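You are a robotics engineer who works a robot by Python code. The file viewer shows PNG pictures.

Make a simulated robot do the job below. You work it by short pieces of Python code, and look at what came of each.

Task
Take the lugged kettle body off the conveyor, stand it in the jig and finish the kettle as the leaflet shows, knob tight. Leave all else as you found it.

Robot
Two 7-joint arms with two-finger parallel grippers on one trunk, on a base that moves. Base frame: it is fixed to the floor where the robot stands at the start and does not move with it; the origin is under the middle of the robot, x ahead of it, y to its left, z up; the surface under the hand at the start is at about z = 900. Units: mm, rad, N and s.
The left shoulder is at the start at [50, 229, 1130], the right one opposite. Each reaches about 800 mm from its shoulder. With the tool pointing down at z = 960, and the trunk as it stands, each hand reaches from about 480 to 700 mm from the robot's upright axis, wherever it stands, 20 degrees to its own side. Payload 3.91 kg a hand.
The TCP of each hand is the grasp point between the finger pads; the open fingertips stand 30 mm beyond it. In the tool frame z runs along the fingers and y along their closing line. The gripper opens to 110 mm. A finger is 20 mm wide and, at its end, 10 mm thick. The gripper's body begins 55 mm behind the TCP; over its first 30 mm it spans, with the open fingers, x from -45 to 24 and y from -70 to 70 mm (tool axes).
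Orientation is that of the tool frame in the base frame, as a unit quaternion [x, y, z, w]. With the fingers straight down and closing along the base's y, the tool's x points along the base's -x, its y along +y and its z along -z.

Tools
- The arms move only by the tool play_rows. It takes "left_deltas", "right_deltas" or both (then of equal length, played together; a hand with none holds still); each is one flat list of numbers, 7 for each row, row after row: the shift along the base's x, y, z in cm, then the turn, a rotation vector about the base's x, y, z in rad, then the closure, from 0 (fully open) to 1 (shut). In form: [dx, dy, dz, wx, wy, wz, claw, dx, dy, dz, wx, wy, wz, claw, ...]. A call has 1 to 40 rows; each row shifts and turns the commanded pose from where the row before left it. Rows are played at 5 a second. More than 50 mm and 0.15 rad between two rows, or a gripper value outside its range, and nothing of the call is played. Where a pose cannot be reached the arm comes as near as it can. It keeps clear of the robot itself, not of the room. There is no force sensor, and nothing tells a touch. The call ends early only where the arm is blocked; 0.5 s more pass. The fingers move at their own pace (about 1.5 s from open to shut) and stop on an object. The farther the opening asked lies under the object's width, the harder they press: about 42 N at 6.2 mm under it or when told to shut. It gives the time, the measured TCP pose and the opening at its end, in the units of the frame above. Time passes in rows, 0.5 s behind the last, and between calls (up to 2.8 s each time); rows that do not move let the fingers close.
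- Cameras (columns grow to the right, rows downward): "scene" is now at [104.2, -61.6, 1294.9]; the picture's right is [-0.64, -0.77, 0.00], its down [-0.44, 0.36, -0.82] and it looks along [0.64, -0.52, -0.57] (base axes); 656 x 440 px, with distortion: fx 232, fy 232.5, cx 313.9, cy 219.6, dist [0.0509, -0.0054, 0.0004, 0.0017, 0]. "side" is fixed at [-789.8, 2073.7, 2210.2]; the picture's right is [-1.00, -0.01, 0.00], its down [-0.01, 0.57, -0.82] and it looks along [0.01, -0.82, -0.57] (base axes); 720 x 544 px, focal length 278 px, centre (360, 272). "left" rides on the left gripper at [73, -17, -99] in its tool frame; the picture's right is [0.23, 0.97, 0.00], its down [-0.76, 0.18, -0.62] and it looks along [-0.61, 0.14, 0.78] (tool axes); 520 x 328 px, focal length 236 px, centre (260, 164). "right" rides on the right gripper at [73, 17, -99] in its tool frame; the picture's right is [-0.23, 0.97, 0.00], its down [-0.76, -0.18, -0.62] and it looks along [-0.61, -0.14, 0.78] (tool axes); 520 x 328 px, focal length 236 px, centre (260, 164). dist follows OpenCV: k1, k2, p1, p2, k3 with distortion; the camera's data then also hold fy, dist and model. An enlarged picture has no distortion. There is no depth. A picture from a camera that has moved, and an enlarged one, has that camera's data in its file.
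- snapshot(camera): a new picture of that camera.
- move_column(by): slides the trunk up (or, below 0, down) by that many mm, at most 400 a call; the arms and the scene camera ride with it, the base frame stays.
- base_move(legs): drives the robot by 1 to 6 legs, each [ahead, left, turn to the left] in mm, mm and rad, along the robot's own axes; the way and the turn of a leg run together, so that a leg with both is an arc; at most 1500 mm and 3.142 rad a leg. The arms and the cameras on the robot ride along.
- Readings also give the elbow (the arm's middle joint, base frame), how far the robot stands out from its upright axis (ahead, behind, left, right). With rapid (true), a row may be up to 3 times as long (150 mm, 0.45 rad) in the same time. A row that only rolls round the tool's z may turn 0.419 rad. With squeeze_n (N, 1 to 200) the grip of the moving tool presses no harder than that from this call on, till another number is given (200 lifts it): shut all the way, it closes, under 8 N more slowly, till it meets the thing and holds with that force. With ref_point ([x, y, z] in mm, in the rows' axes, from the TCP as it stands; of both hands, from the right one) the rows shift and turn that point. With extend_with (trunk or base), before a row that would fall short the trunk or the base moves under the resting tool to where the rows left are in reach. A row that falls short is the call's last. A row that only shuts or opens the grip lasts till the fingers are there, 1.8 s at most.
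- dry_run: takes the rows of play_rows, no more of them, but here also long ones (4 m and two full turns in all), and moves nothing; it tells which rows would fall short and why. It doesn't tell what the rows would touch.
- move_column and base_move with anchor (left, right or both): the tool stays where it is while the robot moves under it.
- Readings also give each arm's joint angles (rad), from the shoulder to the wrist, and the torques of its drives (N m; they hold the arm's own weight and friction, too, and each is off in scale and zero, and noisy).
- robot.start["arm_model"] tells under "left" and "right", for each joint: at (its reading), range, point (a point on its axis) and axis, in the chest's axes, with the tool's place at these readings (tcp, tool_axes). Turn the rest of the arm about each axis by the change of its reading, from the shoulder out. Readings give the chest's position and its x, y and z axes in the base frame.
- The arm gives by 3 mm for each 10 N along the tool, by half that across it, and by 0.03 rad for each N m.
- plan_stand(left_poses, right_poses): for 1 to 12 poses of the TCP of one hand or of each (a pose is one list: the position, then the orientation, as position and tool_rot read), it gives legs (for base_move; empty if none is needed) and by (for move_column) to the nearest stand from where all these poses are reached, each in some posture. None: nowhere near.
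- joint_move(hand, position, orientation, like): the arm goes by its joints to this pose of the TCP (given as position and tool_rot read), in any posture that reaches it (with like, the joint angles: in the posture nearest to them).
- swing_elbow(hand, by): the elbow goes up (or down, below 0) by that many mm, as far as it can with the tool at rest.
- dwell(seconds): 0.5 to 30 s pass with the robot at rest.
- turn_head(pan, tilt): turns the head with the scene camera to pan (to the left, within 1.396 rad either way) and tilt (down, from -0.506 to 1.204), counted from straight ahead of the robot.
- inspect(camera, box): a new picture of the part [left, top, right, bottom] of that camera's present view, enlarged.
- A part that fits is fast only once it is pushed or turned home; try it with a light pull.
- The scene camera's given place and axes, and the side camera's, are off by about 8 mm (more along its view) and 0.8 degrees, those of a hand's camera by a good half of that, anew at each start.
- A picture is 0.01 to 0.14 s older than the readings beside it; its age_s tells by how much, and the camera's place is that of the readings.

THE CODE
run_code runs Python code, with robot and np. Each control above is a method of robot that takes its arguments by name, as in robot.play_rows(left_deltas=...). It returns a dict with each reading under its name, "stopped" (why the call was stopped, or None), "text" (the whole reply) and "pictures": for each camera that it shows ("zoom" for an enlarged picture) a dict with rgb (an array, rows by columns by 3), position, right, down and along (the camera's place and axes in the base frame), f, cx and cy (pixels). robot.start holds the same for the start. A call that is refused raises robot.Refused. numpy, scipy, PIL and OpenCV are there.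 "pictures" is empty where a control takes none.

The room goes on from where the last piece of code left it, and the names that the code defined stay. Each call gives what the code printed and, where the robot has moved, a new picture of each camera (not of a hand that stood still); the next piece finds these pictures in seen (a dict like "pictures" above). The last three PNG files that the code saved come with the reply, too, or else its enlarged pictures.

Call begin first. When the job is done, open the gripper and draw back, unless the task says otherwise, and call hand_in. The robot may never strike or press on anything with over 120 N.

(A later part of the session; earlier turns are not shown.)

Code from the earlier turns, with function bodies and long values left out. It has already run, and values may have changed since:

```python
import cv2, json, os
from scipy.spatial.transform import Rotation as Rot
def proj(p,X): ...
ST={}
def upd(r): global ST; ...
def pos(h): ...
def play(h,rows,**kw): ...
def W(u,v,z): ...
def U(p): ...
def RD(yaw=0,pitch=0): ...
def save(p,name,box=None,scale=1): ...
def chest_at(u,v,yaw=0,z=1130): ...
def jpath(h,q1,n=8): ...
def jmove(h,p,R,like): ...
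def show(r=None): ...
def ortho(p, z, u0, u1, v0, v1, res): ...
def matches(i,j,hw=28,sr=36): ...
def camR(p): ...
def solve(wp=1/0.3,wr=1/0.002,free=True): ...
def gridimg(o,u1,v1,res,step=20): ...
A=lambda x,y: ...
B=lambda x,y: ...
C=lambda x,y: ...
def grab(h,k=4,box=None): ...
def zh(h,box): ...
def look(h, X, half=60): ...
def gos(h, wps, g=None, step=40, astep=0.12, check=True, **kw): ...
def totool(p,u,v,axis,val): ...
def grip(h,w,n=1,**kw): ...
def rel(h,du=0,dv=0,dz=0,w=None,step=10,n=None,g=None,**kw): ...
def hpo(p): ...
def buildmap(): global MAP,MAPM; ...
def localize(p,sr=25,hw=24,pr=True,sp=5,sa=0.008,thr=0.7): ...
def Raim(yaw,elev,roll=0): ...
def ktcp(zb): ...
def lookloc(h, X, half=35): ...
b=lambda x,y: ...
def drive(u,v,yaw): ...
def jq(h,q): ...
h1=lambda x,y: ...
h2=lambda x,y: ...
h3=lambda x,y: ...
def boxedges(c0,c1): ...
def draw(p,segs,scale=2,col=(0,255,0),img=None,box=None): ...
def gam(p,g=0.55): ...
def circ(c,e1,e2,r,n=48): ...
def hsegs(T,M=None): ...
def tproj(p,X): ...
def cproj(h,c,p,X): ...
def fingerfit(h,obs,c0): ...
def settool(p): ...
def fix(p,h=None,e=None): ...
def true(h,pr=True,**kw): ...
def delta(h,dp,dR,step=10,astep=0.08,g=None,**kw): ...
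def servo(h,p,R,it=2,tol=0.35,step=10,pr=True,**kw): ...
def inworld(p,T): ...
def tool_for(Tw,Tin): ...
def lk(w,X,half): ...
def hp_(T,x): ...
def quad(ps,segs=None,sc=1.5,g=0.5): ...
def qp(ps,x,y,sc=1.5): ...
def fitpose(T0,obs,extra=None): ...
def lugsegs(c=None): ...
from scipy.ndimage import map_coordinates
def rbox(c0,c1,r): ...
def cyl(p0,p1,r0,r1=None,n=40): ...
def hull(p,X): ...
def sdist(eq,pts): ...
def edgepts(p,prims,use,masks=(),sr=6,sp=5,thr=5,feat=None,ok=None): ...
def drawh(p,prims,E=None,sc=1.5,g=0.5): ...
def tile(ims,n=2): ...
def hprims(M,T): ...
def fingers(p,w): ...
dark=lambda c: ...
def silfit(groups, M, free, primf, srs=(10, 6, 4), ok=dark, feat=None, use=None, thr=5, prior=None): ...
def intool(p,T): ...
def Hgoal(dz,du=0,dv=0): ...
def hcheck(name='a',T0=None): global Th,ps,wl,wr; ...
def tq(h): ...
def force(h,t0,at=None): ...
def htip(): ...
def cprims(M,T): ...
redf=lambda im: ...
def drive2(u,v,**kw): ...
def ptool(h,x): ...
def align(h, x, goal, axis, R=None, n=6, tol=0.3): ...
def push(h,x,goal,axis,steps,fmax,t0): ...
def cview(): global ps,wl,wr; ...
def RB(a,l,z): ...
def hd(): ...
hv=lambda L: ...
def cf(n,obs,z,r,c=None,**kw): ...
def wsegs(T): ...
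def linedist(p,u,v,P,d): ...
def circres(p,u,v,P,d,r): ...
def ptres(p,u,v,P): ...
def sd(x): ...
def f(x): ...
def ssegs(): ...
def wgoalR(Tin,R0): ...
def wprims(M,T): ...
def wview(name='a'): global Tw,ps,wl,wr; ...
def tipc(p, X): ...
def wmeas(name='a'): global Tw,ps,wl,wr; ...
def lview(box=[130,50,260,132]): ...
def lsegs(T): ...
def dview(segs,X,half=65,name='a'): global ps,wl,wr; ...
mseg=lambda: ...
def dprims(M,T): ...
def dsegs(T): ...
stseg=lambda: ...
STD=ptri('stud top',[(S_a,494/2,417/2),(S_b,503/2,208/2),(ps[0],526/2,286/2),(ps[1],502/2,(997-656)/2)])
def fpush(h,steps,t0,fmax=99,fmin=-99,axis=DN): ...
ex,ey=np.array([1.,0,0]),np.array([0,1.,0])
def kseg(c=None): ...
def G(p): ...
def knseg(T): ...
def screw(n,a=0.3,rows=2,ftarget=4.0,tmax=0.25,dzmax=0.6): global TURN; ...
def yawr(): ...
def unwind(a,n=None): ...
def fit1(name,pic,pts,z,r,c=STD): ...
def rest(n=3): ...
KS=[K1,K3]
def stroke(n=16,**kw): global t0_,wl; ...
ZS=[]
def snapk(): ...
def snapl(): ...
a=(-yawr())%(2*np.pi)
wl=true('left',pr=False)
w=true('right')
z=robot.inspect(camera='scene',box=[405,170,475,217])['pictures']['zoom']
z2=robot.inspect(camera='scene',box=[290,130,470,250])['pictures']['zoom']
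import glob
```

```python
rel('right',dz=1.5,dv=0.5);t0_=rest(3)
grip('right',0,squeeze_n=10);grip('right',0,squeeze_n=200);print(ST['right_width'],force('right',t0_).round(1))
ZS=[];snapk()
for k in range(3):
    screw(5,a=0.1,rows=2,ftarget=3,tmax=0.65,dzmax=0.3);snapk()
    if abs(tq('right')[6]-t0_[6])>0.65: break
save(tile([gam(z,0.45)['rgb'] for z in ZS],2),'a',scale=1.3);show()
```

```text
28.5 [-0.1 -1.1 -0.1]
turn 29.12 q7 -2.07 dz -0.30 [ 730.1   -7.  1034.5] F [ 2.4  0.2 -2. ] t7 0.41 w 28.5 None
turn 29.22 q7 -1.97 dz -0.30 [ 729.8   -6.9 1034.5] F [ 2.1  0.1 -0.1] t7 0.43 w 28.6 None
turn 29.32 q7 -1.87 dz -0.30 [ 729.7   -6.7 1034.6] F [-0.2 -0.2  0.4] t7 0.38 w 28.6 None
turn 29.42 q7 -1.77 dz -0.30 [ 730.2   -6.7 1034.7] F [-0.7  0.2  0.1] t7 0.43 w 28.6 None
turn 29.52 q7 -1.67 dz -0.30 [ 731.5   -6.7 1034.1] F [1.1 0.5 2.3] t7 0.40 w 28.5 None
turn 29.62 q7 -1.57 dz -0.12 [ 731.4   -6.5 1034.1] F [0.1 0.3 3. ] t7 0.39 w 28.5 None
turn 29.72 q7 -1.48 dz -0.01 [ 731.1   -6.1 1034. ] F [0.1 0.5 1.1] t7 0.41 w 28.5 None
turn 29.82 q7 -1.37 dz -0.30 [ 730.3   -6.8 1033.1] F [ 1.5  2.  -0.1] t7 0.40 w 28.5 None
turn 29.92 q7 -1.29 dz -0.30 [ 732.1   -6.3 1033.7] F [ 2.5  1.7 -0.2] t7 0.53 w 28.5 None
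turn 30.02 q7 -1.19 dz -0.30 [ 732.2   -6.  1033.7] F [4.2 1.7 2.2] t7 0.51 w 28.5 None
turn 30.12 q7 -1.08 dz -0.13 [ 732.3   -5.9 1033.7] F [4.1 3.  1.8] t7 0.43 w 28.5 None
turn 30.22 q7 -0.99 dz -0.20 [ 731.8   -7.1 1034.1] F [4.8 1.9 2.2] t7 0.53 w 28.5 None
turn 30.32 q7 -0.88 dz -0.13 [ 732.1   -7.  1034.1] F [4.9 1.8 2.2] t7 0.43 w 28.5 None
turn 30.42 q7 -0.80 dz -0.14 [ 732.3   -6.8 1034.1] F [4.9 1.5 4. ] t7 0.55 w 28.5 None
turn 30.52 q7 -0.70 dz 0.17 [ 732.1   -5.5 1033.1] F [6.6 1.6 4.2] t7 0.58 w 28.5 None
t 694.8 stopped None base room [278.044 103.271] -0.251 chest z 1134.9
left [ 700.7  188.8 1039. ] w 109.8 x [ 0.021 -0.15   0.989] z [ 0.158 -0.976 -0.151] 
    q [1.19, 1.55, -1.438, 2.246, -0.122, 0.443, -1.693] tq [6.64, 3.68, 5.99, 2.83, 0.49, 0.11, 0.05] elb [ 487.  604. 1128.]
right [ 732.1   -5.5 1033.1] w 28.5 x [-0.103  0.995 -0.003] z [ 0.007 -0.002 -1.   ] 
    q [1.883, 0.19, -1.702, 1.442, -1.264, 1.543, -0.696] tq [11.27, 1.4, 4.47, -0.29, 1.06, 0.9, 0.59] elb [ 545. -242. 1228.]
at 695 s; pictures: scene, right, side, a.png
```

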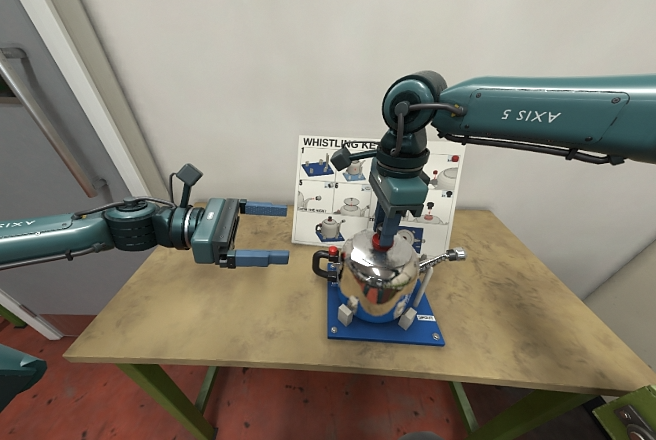

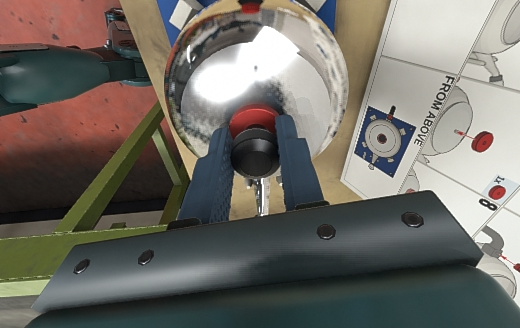

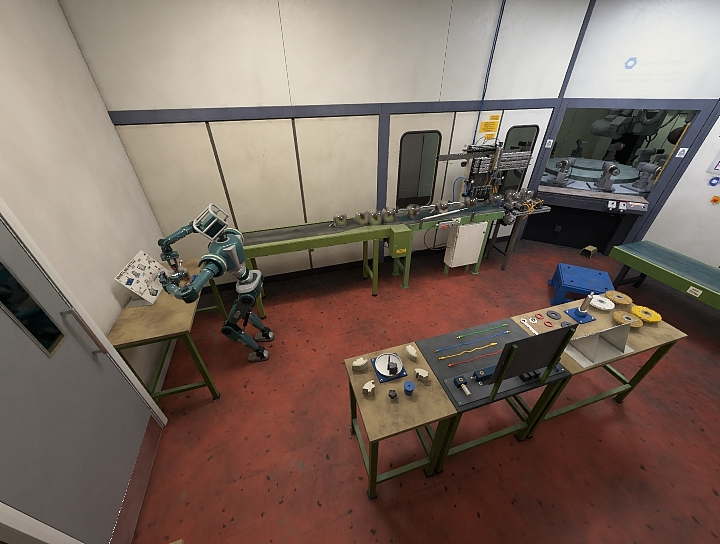

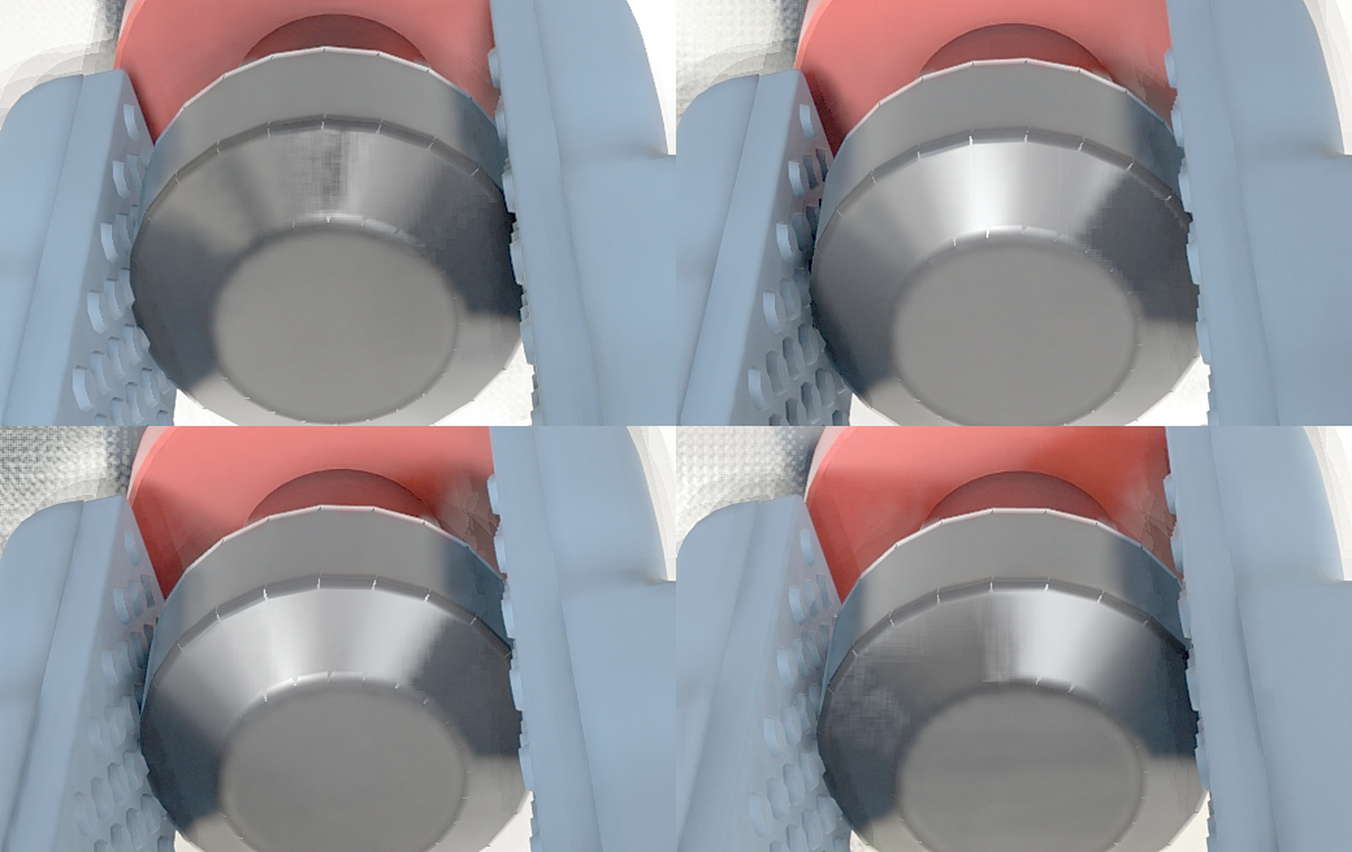

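```python
play('right',[[0,0,0,0,0,0.025,1]]);print(tq('right')[6])
grip('right',46)
wl=true('left',pr=False);KS.append(lk(wl,STD+[0,0,0],30))
a=(-yawr())%(2*np.pi);print(a);unwind(a);rel('right',dz=2)
w=true('right');print(U(w['tcp']))
K2=lk(w,STD+[0,0,8],30)
T=(W(731,-7.5,998.7),Rot.identity())
save(tile([draw(gam(p),knseg(T)+[circ(W(731,-7.5,999.5),ex,ey,19)],2) for p in (KS[-1],K2)],1),'a');show()
```

```text
0.1
1.4699059444980809
loc n 266 shift [ 0.7  -0.39 -0.27] rot mrad [-0.5 -0.7 -0.6] res 0.062
[ 730.716   -6.382 1034.108]
t 697.8 stopped None base room [278.014 103.176] -0.251 chest z 1133.4
left [ 700.1  188.6 1039.3] w 109.8 x [ 0.02  -0.15   0.988] z [ 0.157 -0.976 -0.152] 
    q [1.194, 1.552, -1.436, 2.248, -0.127, 0.443, -1.682] tq [6.64, 3.35, 6.11, 2.75, 0.53, 0.08, 0.07] elb [ 485.  604. 1126.]
right [ 731.3   -6.4 1035. ] w 46.2 x [-1.    -0.    -0.002] z [ 0.002 -0.002 -1.   ] 
    q [1.805, 0.197, -1.592, 1.443, -1.349, 1.625, -2.143] tq [13.64, 0.56, 6.82, -1.52, 0.06, 0.08, 0.01] elb [ 554. -249. 1204.]
at 698 s; pictures: scene, right, side, a.png
```

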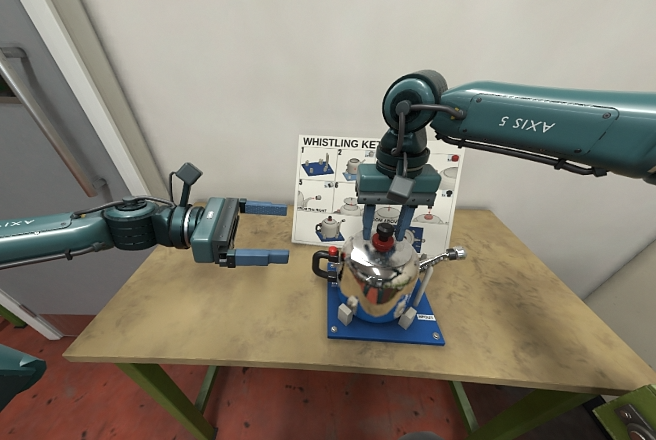

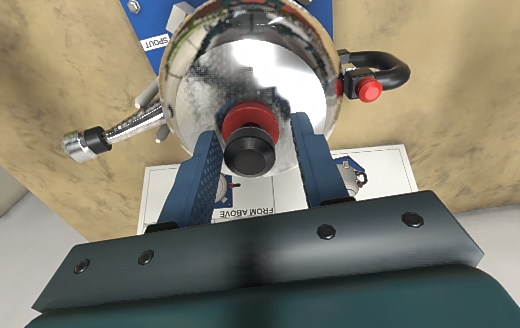

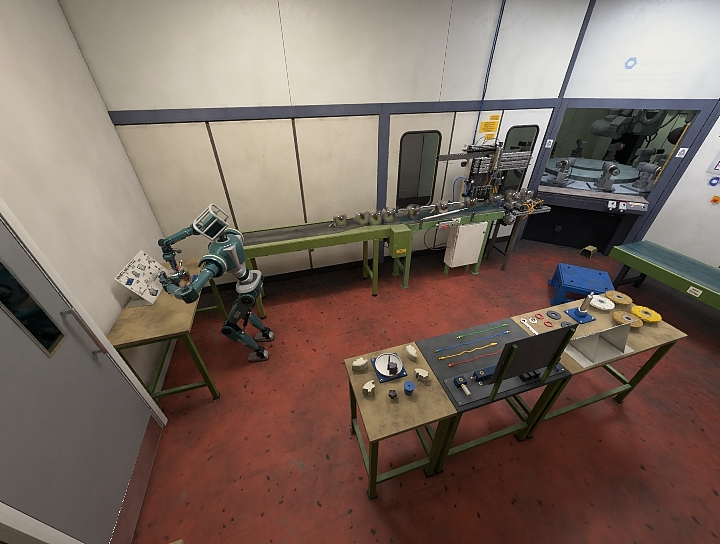

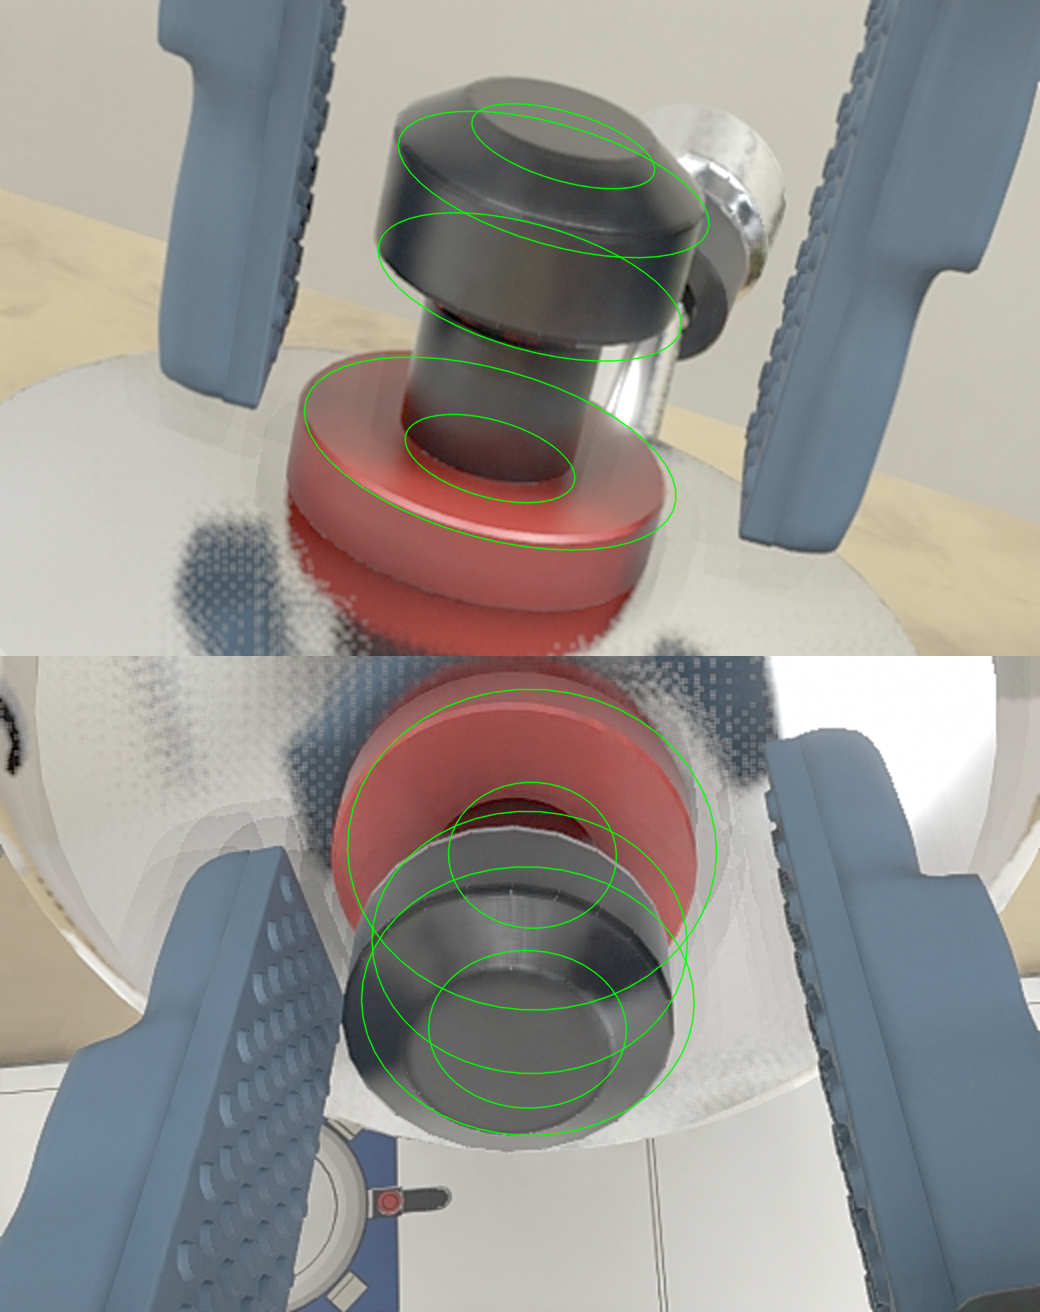

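```python
d=lambda L:[(x,y-656) for x,y in L]
xk=cf('head upper',[(KS[-1],[(396,122),(435,178),(512,217),(590,234),(703,215)]),(K2,d([(345,1005),(512,884),(415,912),(600,903),(674,1010),(510,1149)]))],1026,14.9,c=STD)
xd=cf('disc top',[(KS[-1],[(300,400),(385,503),(530,545),(664,492),(380,352)]),(K2,d([(515,701),(333,870),(695,870),(400,745),(630,745)]))],999.5,19,c=STD)
z=look('scene',W(730,-10,900),150);save(z,'a',scale=1.6)
z=lk(wl,W(730,0,860),110);save(gam(z,0.8),'b',scale=2)
```

```text
head upper [ 731.825   -9.22  1026.199] 14.83 0.3
disc top [732.321  -9.683 998.608] 18.82 0.6
at 698 s; pictures: a.png, b.png
```

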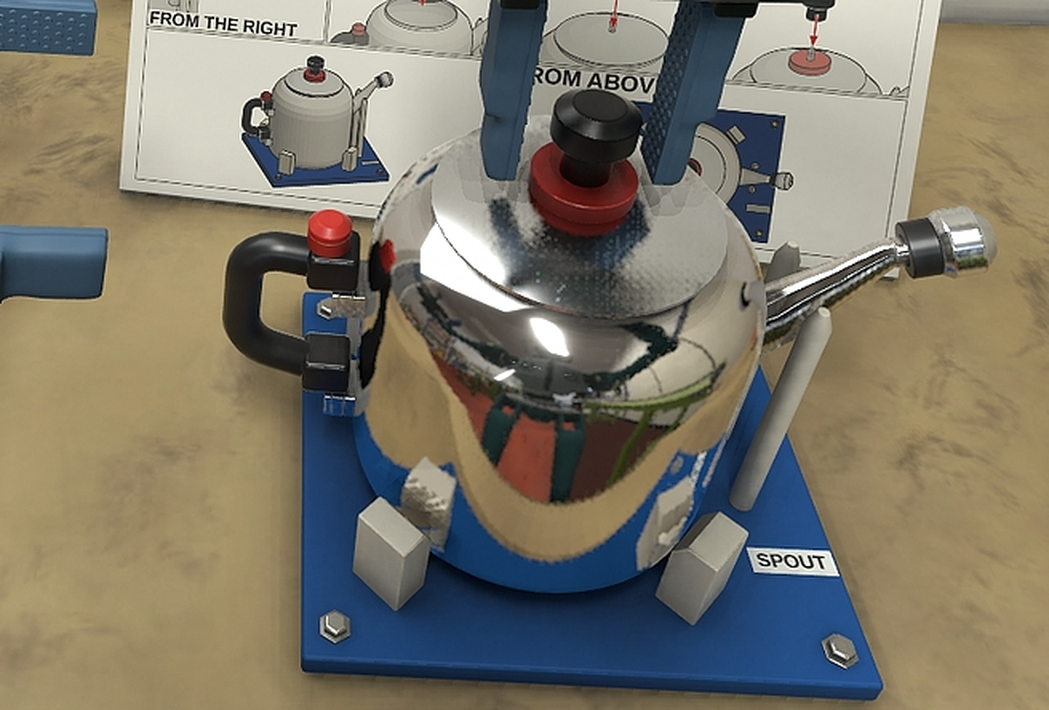

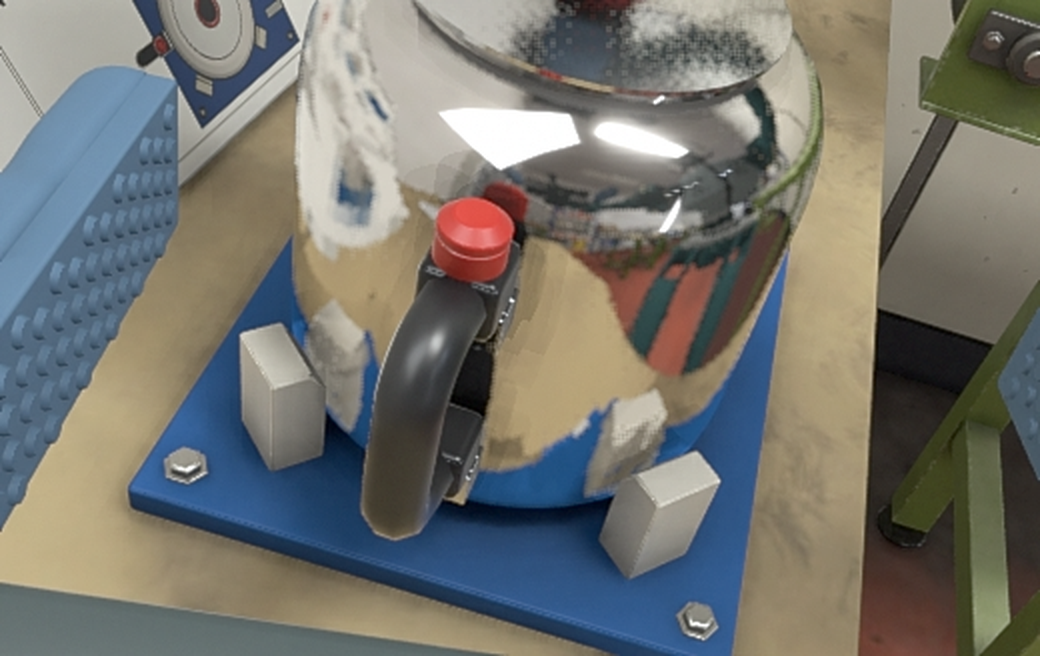

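```python
KC=W(731.9,-9.3,1034.8)
w=servo('right',KC,RD(0,0),it=2,tol=0.5)
unwind(-1.25);t0_=rest(3)
grip('right',0,squeeze_n=10);grip('right',0,squeeze_n=200);print(ST['right_width'],force('right',t0_).round(1))
ZS=[];ZL=[]
wl=true('left',pr=False);q=proj(wl,np.array([W(731.9,-9.3,1020)]))[0]/2
bx=[int(q[0])-43,int(q[1])-27,int(q[0])+44,int(q[1])+28];print(bx)
def snapk():
    ZS.append(robot.inspect(camera='right',box=[212,118,299,173])['pictures']['zoom'])
    ZL.append(robot.inspect(camera='left',box=bx)['pictures']['zoom'])
screw(2,a=0.06,rows=2,ftarget=3,tmax=0.9,dzmax=0.5);snapk()
for i in range(5):
    screw(1,a=0.06,rows=2,ftarget=3,tmax=0.9,dzmax=0.3);snapk()
    if abs(tq('right')[6]-t0_[6])>0.8: break
save(tile([gam(z,0.45)['rgb'] for z in ZS],2),'a',scale=1.3)
save(tile([gam(z,0.45)['rgb'] for z in ZL],2),'b',scale=1.3)
```

```text
err [ 1.26 -2.84  0.73] mrad [ 2.2  4.  -0.6] loc
 err [ 0.52 -0.34 -0.53] mrad [ 2.5  4.1 -0. ] loc
 err [ 0.46  0.2  -0.65] mrad [-2.8 -1.8 -0.5] loc
28.7 [ 0.1  0.  -0.2]
[221, 17, 308, 72]
turn 30.58 q7 -0.89 dz -0.50 [ 732.6   -9.7 1033.9] F [3.  0.5 0.5] t7 0.40 w 28.7 None
turn 30.64 q7 -0.82 dz -0.42 [ 732.7   -9.5 1033.9] F [2.3 0.1 0.4] t7 0.37 w 28.7 None
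turn 30.70 q7 -0.76 dz -0.30 [ 732.5   -9.2 1033.8] F [3.  1.8 2.8] t7 0.41 w 28.7 None
turn 30.76 q7 -0.70 dz -0.04 [ 732.4   -9.3 1033.9] F [2.5 2.6 3. ] t7 0.39 w 28.2 None
turn 30.82 q7 -0.65 dz 0.00 [ 733.2   -9.6 1035.7] F [0.5 1.5 3.2] t7 0.37 w 28.2 None
turn 30.88 q7 -0.59 dz 0.04 [ 733.2   -9.7 1035.7] F [3.  1.7 3.2] t7 0.50 w 28.2 None
turn 30.94 q7 -0.53 dz 0.03 [ 733.2   -9.9 1035.6] F [2.8 1.8 3.4] t7 0.46 w 28.2 None
at 710 s; pictures: scene, right, side, a.png, b.png
```

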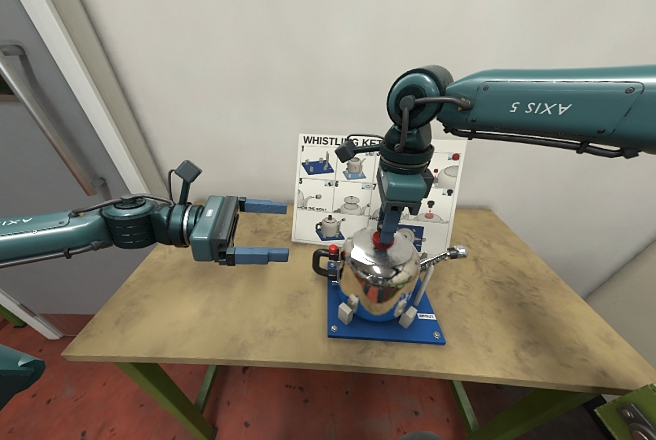

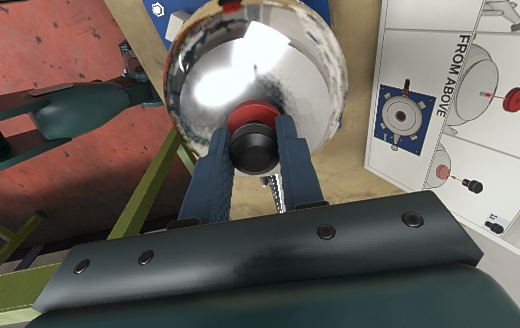

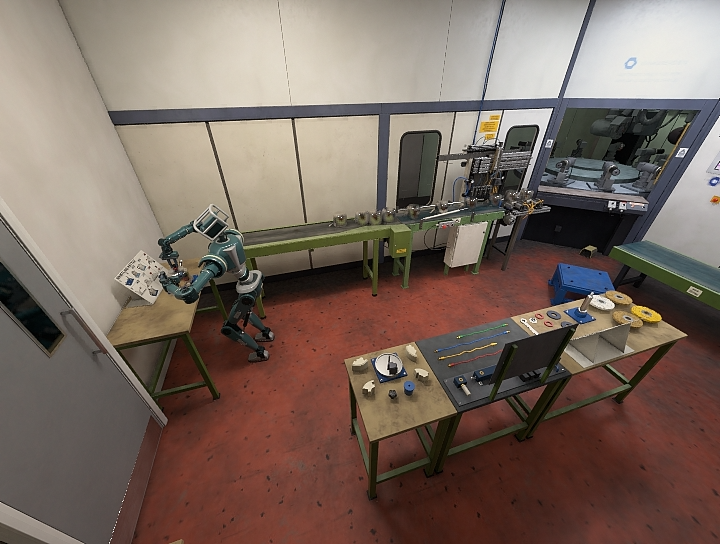

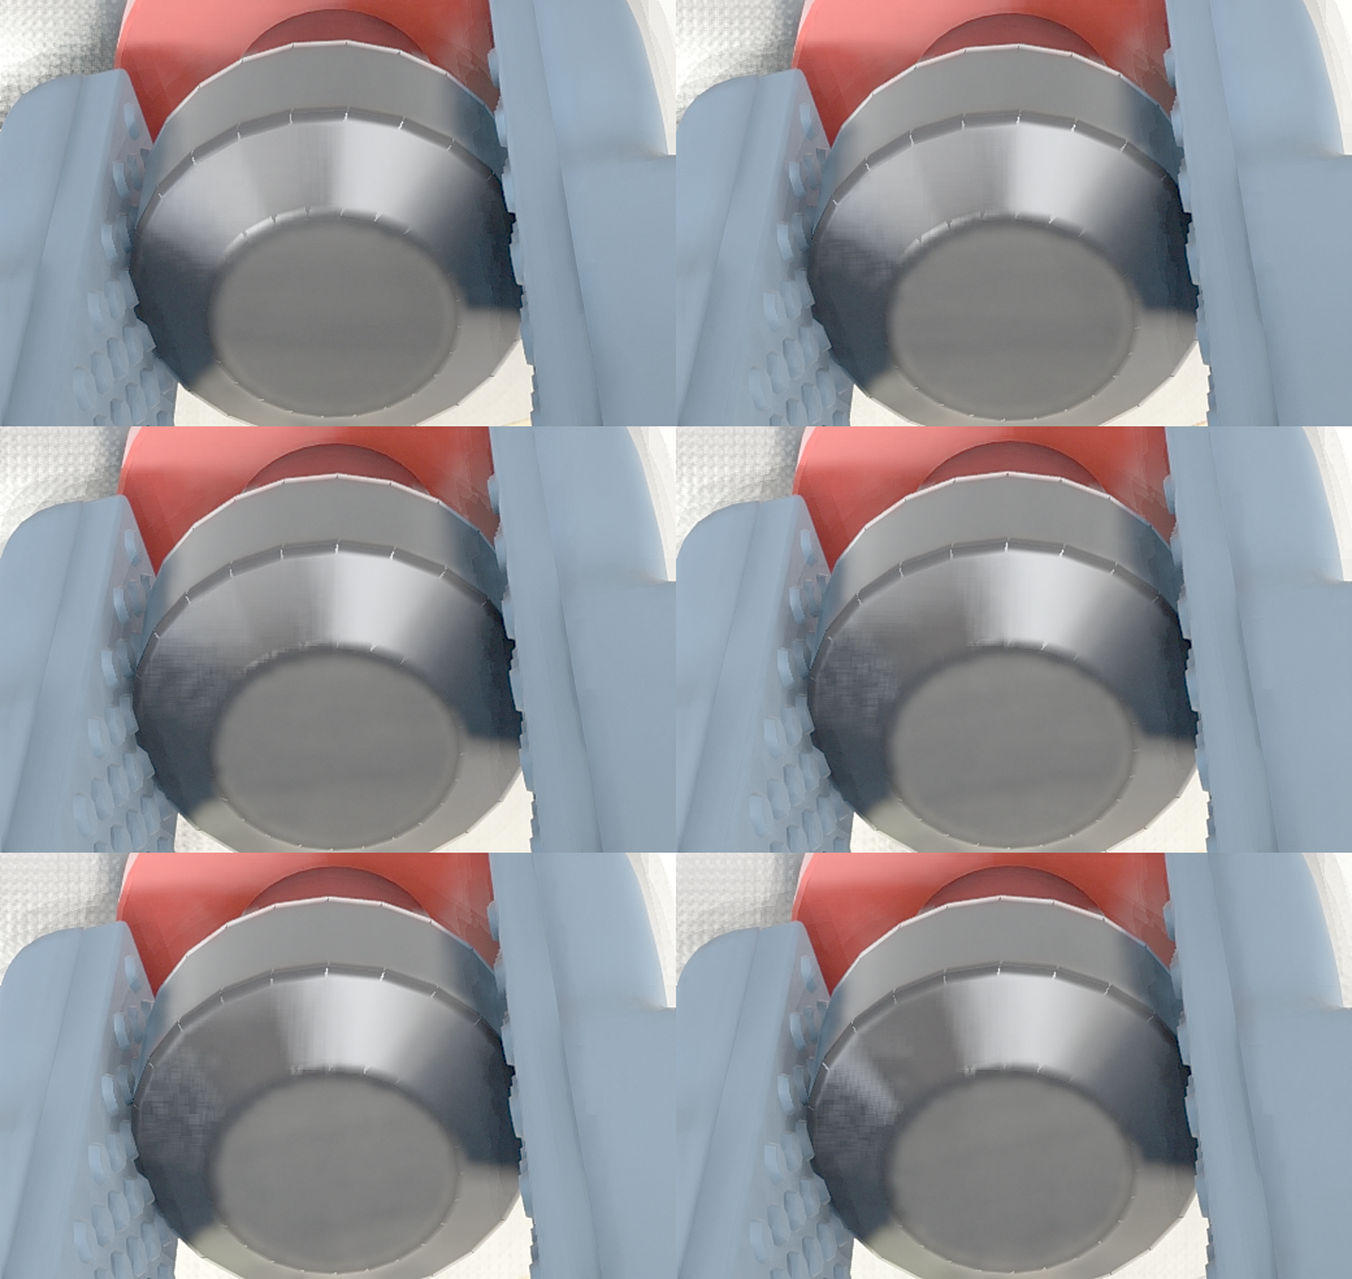

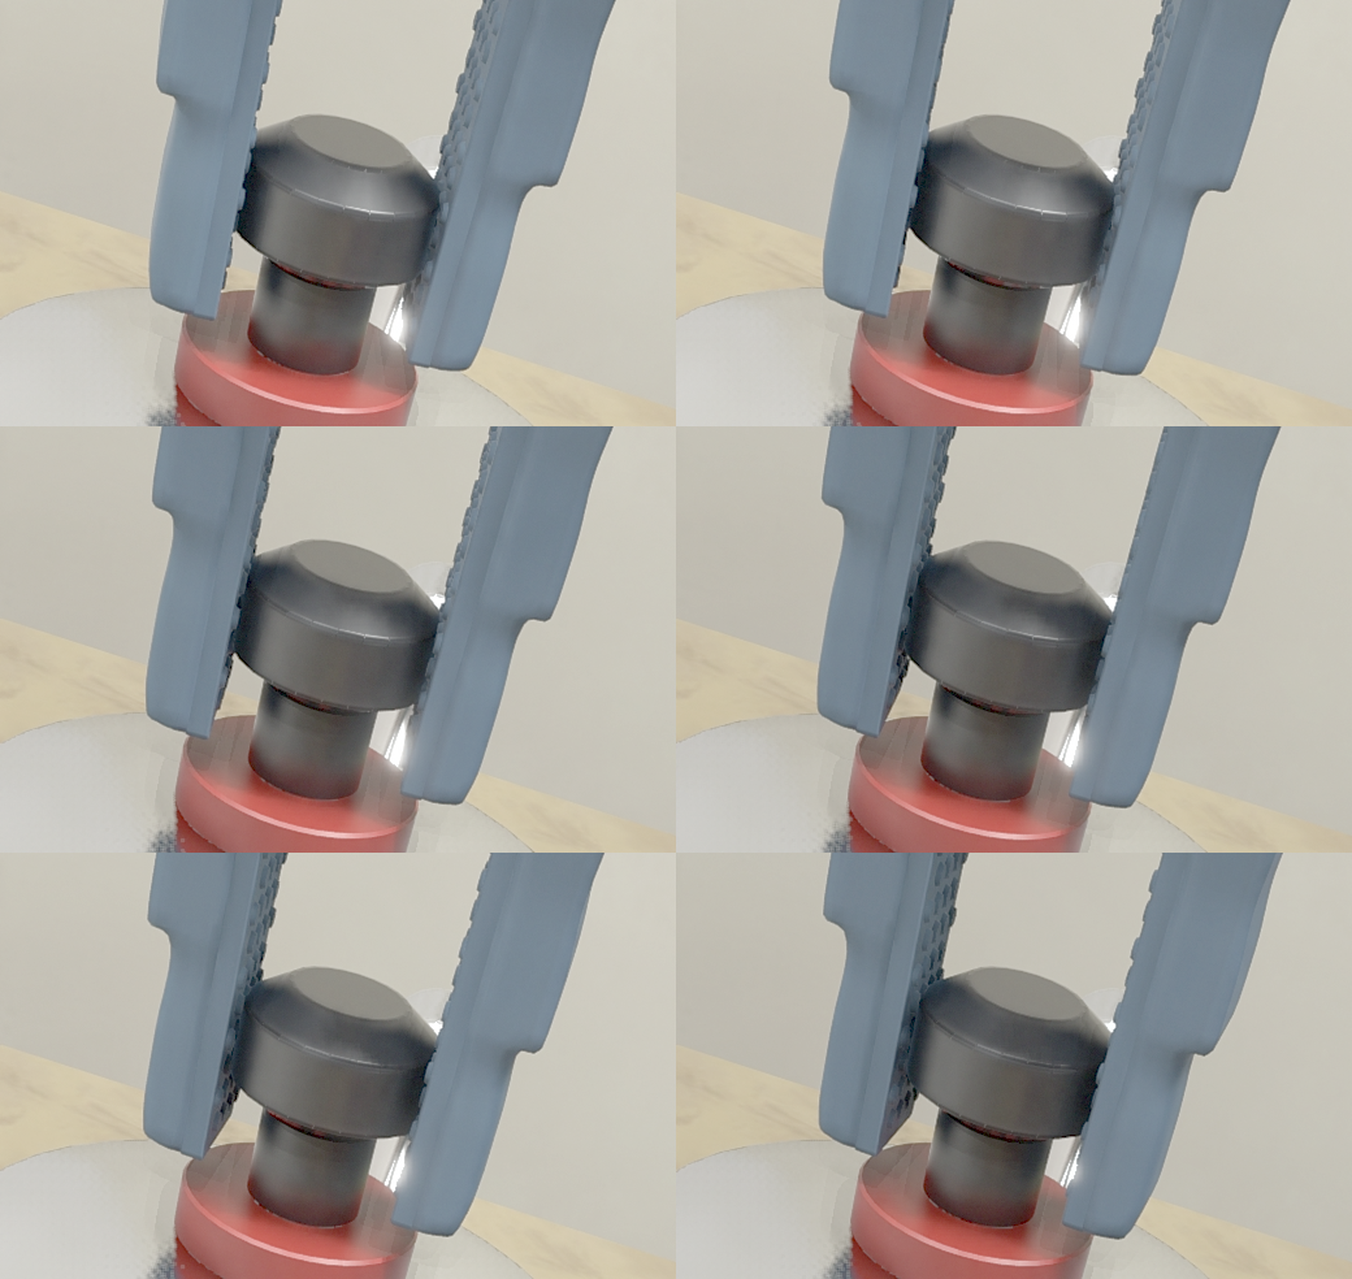

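```python
def neckprof(p,c):
    # visible height of the knob, from its top edge to where the neck meets the disc (mm)
    d=p['position']-c;d[2]=0;d/=np.linalg.norm(d);im=p['rgb'].astype(float)
    side=np.cross([0,0,1],d)
    def edge(off,r,z0,z1,feat):
        out=[]
        for s in(-2,-1,0,1,2):
            zz=np.arange(z0,z1,0.05);P=np.array([c[0],c[1],0])+side*s+d*off*np.sqrt(r*r-s*s)+zz[:,None]*[0,0,1]
            q=proj(p,P);v=map_coordinates(cv2.GaussianBlur(feat,(0,0),0.7),[q[:,1]-.5,q[:,0]-.5],order=1);g=np.abs(v[8:]-v[:-8]);out.append(zz[g.argmax()+4])
        return np.median(out)
    top=edge(-1,9.0,1024,1037,im.mean(2));bot=edge(1,8.7,996,1005,im[...,0]-im[...,1]);return top,bot,top-bot
for k,tn in zip(KS,[4.8,9.6,14.4,19.2,24,25.6,29,30.5]): print(tn,np.round(neckprof(k,W(730.8,-7.8,1010)),2))
ZS=[];ZL=[];snapk()
for i in range(7):
    screw(1,a=0.1,rows=2,ftarget=3,tmax=0.9,dzmax=0.3);snapk()
    if abs(tq('right')[6]-t0_[6])>0.8 or np.abs(force('right',t0_)).max()>9: break
save(tile([gam(z,0.45)['rgb'][:160] for z in ZS],2),'a',scale=1.3)
```

```text
4.8 [1032.75  999.     33.75]
9.6 [1032.4   999.55   32.85]
14.4 [1032.05  999.55   32.5 ]
19.2 [1030.95  999.05   31.9 ]
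24 [1030.8 1000.1   30.7]
25.6 [1030.    999.25   30.75]
29 [1029.45  998.7    30.75]
30.5 [1030.65 1000.25   30.4 ]
turn 31.04 q7 -0.43 dz 0.07 [ 733.3   -9.9 1035.6] F [2.5 2.1 2.9] t7 0.39 w 28.2 None
turn 31.14 q7 -0.34 dz -0.02 [ 733.4   -9.9 1035.6] F [2.5 0.7 2.5] t7 0.52 w 28.2 None
turn 31.24 q7 -0.25 dz -0.08 [ 733.3  -10.2 1035.6] F [2.5 1.9 3. ] t7 0.52 w 28.3 None
turn 31.34 q7 -0.14 dz 0.01 [ 733.3  -10.1 1035.5] F [2.5 1.3 2.2] t7 0.47 w 28.3 None
turn 31.44 q7 -0.05 dz -0.14 [ 731.9  -10.3 1034.9] F [2.5 0.4 4.2] t7 0.53 w 28.4 None
turn 31.54 q7 0.05 dz 0.19 [ 731.6  -10.7 1034.9] F [ 1.9 -0.2  2.5] t7 0.48 w 28.4 None
turn 31.64 q7 0.15 dz -0.08 [ 731.6  -10.7 1034.9] F [-0.2 -0.4  2.9] t7 0.50 w 28.3 None
at 714 s; pictures: scene, right, side, a.png
```

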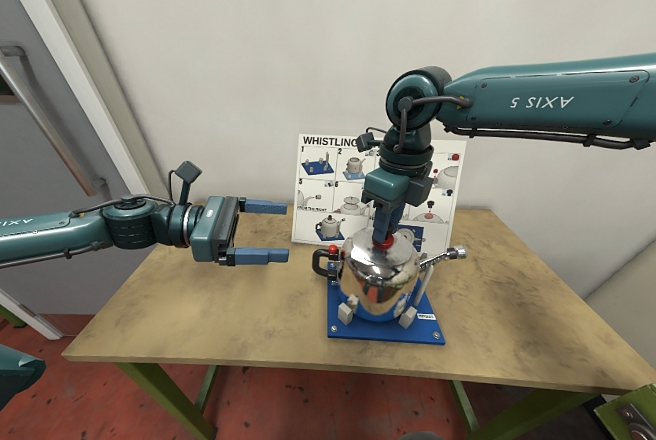

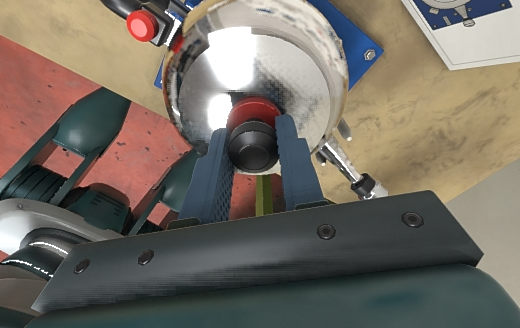

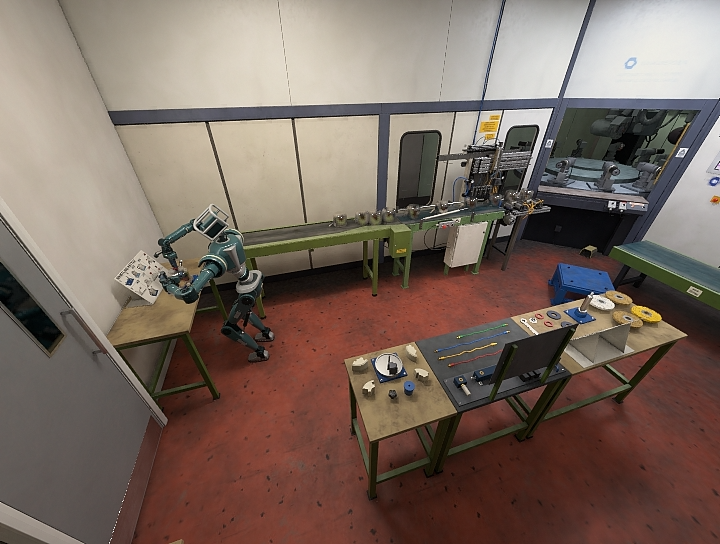

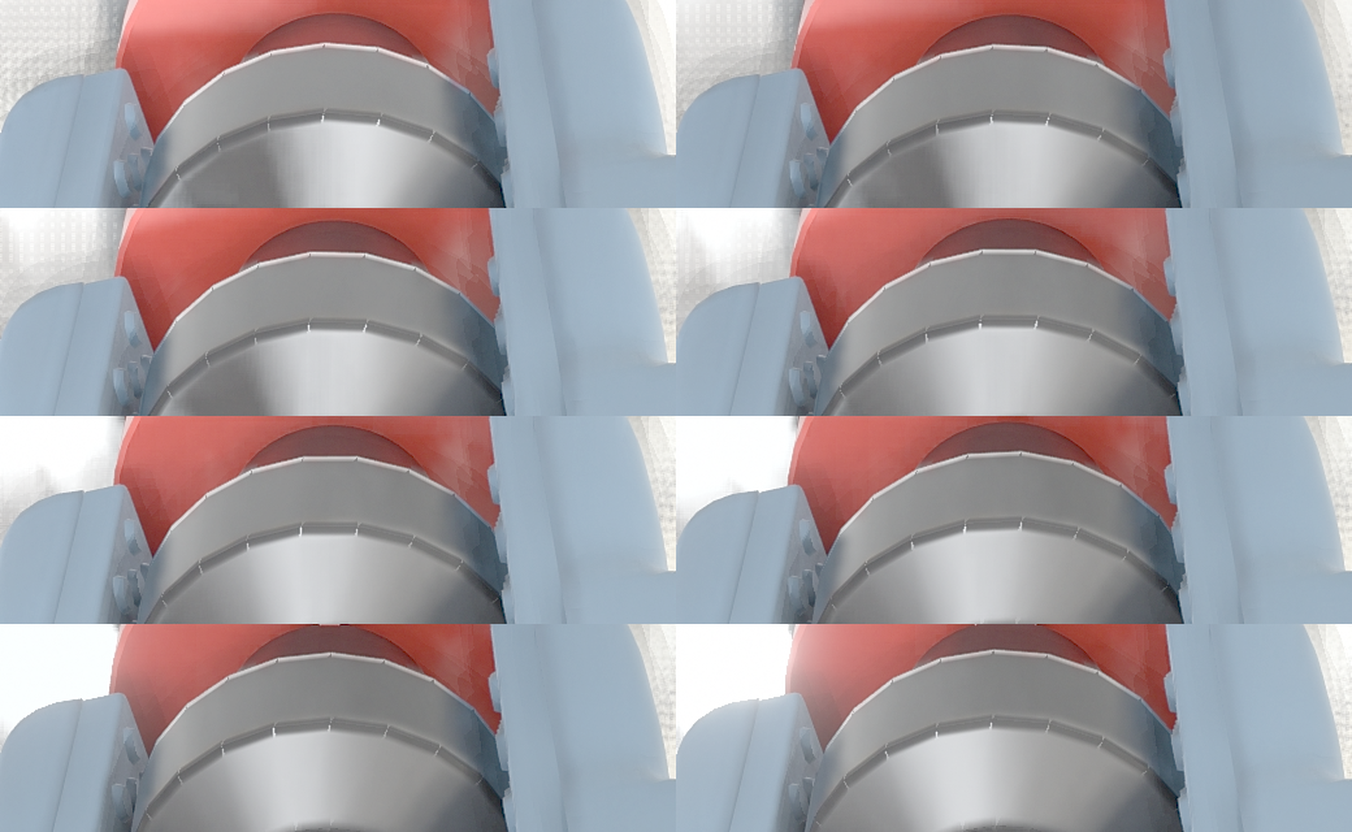

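```python
ZS=[];ZL=[];snapk()
for i in range(7):
    screw(1,a=0.1,rows=2,ftarget=3,tmax=0.9,dzmax=0.3);snapk()
    if abs(tq('right')[6]-t0_[6])>0.8 or np.abs(force('right',t0_)).max()>9: break
save(tile([gam(z,0.45)['rgb'][:160] for z in ZS],2),'a',scale=1.3)
```

```text
turn 31.74 q7 0.25 dz -0.02 [ 732.2  -10.3 1034.8] F [-0.1  0.   3.3] t7 0.44 w 28.3 None
turn 31.84 q7 0.34 dz 0.05 [ 732.1  -10.4 1034.8] F [0.1 0.2 3.1] t7 0.50 w 28.1 None
turn 31.94 q7 0.44 dz 0.02 [ 731.6  -10.4 1034.7] F [0.4 0.3 2.7] t7 0.47 w 28.1 None
turn 32.04 q7 0.54 dz -0.05 [ 732.   -10.1 1034.7] F [ 0.9 -0.1  0.7] t7 0.52 w 28.1 None
turn 32.14 q7 0.63 dz -0.30 [ 732.1  -10.4 1034.6] F [-0.   0.2  2.5] t7 0.54 w 28.2 None
turn 32.24 q7 0.73 dz -0.09 [ 732.   -10.3 1034.5] F [-0.1 -0.1  2.9] t7 0.51 w 28.2 None
turn 32.34 q7 0.83 dz -0.02 [ 731.6  -10.2 1034.5] F [-0.3  0.2  0.5] t7 0.51 w 28.2 None
at 719 s; pictures: scene, right, side, a.png
```

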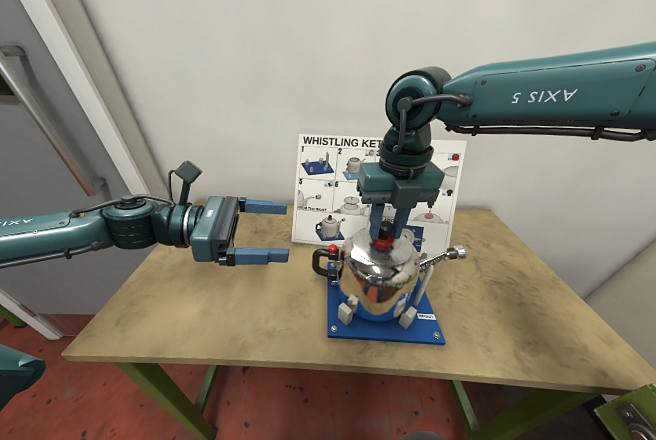

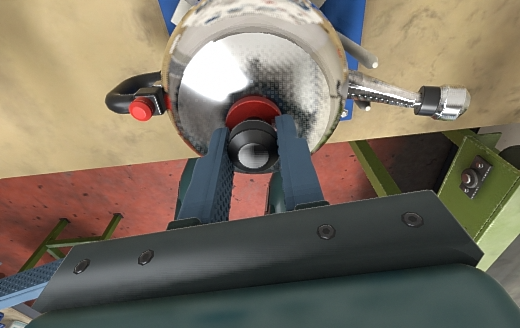

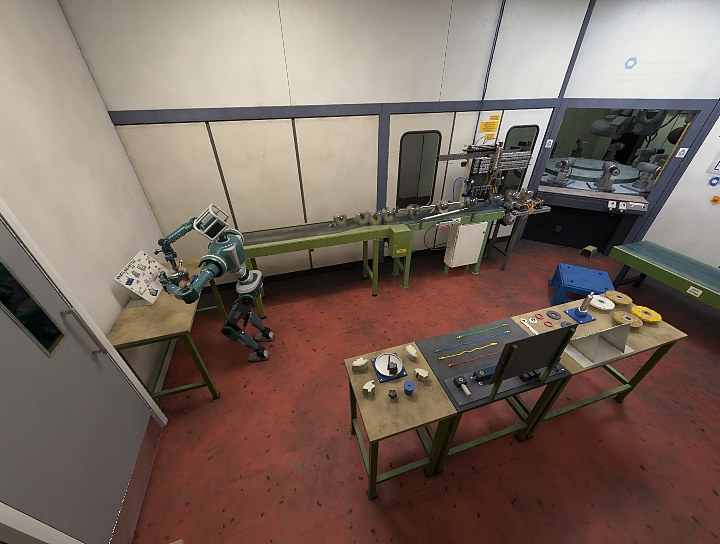

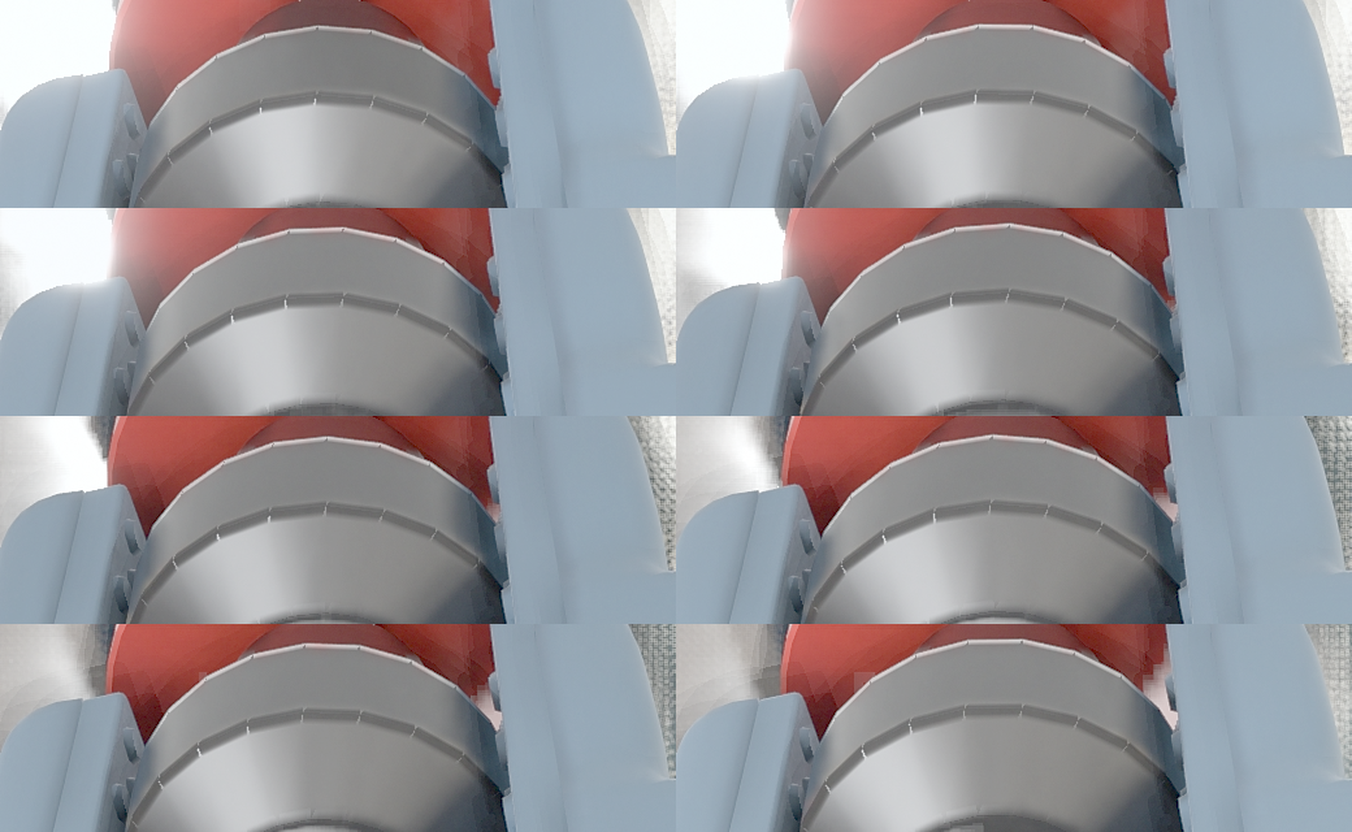

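```python
play('right',[[0,0,0,0,0,0.025,1]]);print(tq('right')[6])
grip('right',46);rel('right',dz=1.2);upd(robot.dwell(seconds=0.5))
a=(-yawr())%(2*np.pi);print(a);unwind(a-1.57);t0_=rest(3)
grip('right',0,squeeze_n=10);grip('right',0,squeeze_n=200);print(ST['right_width'],force('right',t0_).round(1))
wl=true('left',pr=False);A=lk(wl,STD+[0,0,-10],50);z0=pos('right')[2]
n=0
for i in range(4):
    fpush('right',[-1.0],t0_);n+=1
    if force('right',t0_)[2]<-4: break
wl=true('left',pr=False);B=lk(wl,STD+[0,0,-10],50)
fpush('right',[1.0]*n,t0_,fmax=2)
save(tile([cv2.resize(gam(k,0.7)['rgb'],None,fx=2,fy=2,interpolation=cv2.INTER_CUBIC) for k in (A,B)],1),'a')
```

```text
-0.22
3.0376810613273006
28.3 [ 0.5  0.7 -0. ]
 step -1.0 z 1035.0 F [ 1.4  0.3 -2.1]
 step -1.0 z 1035.0 F [ 1.5  0.6 -5.3]
 step 1.0 z 1035.0 F [ 0.5  0.3 -6.4]
 step 1.0 z 1035.0 F [-0.  -0.1 -3.6]
at 729 s; pictures: scene, right, side, a.png
```

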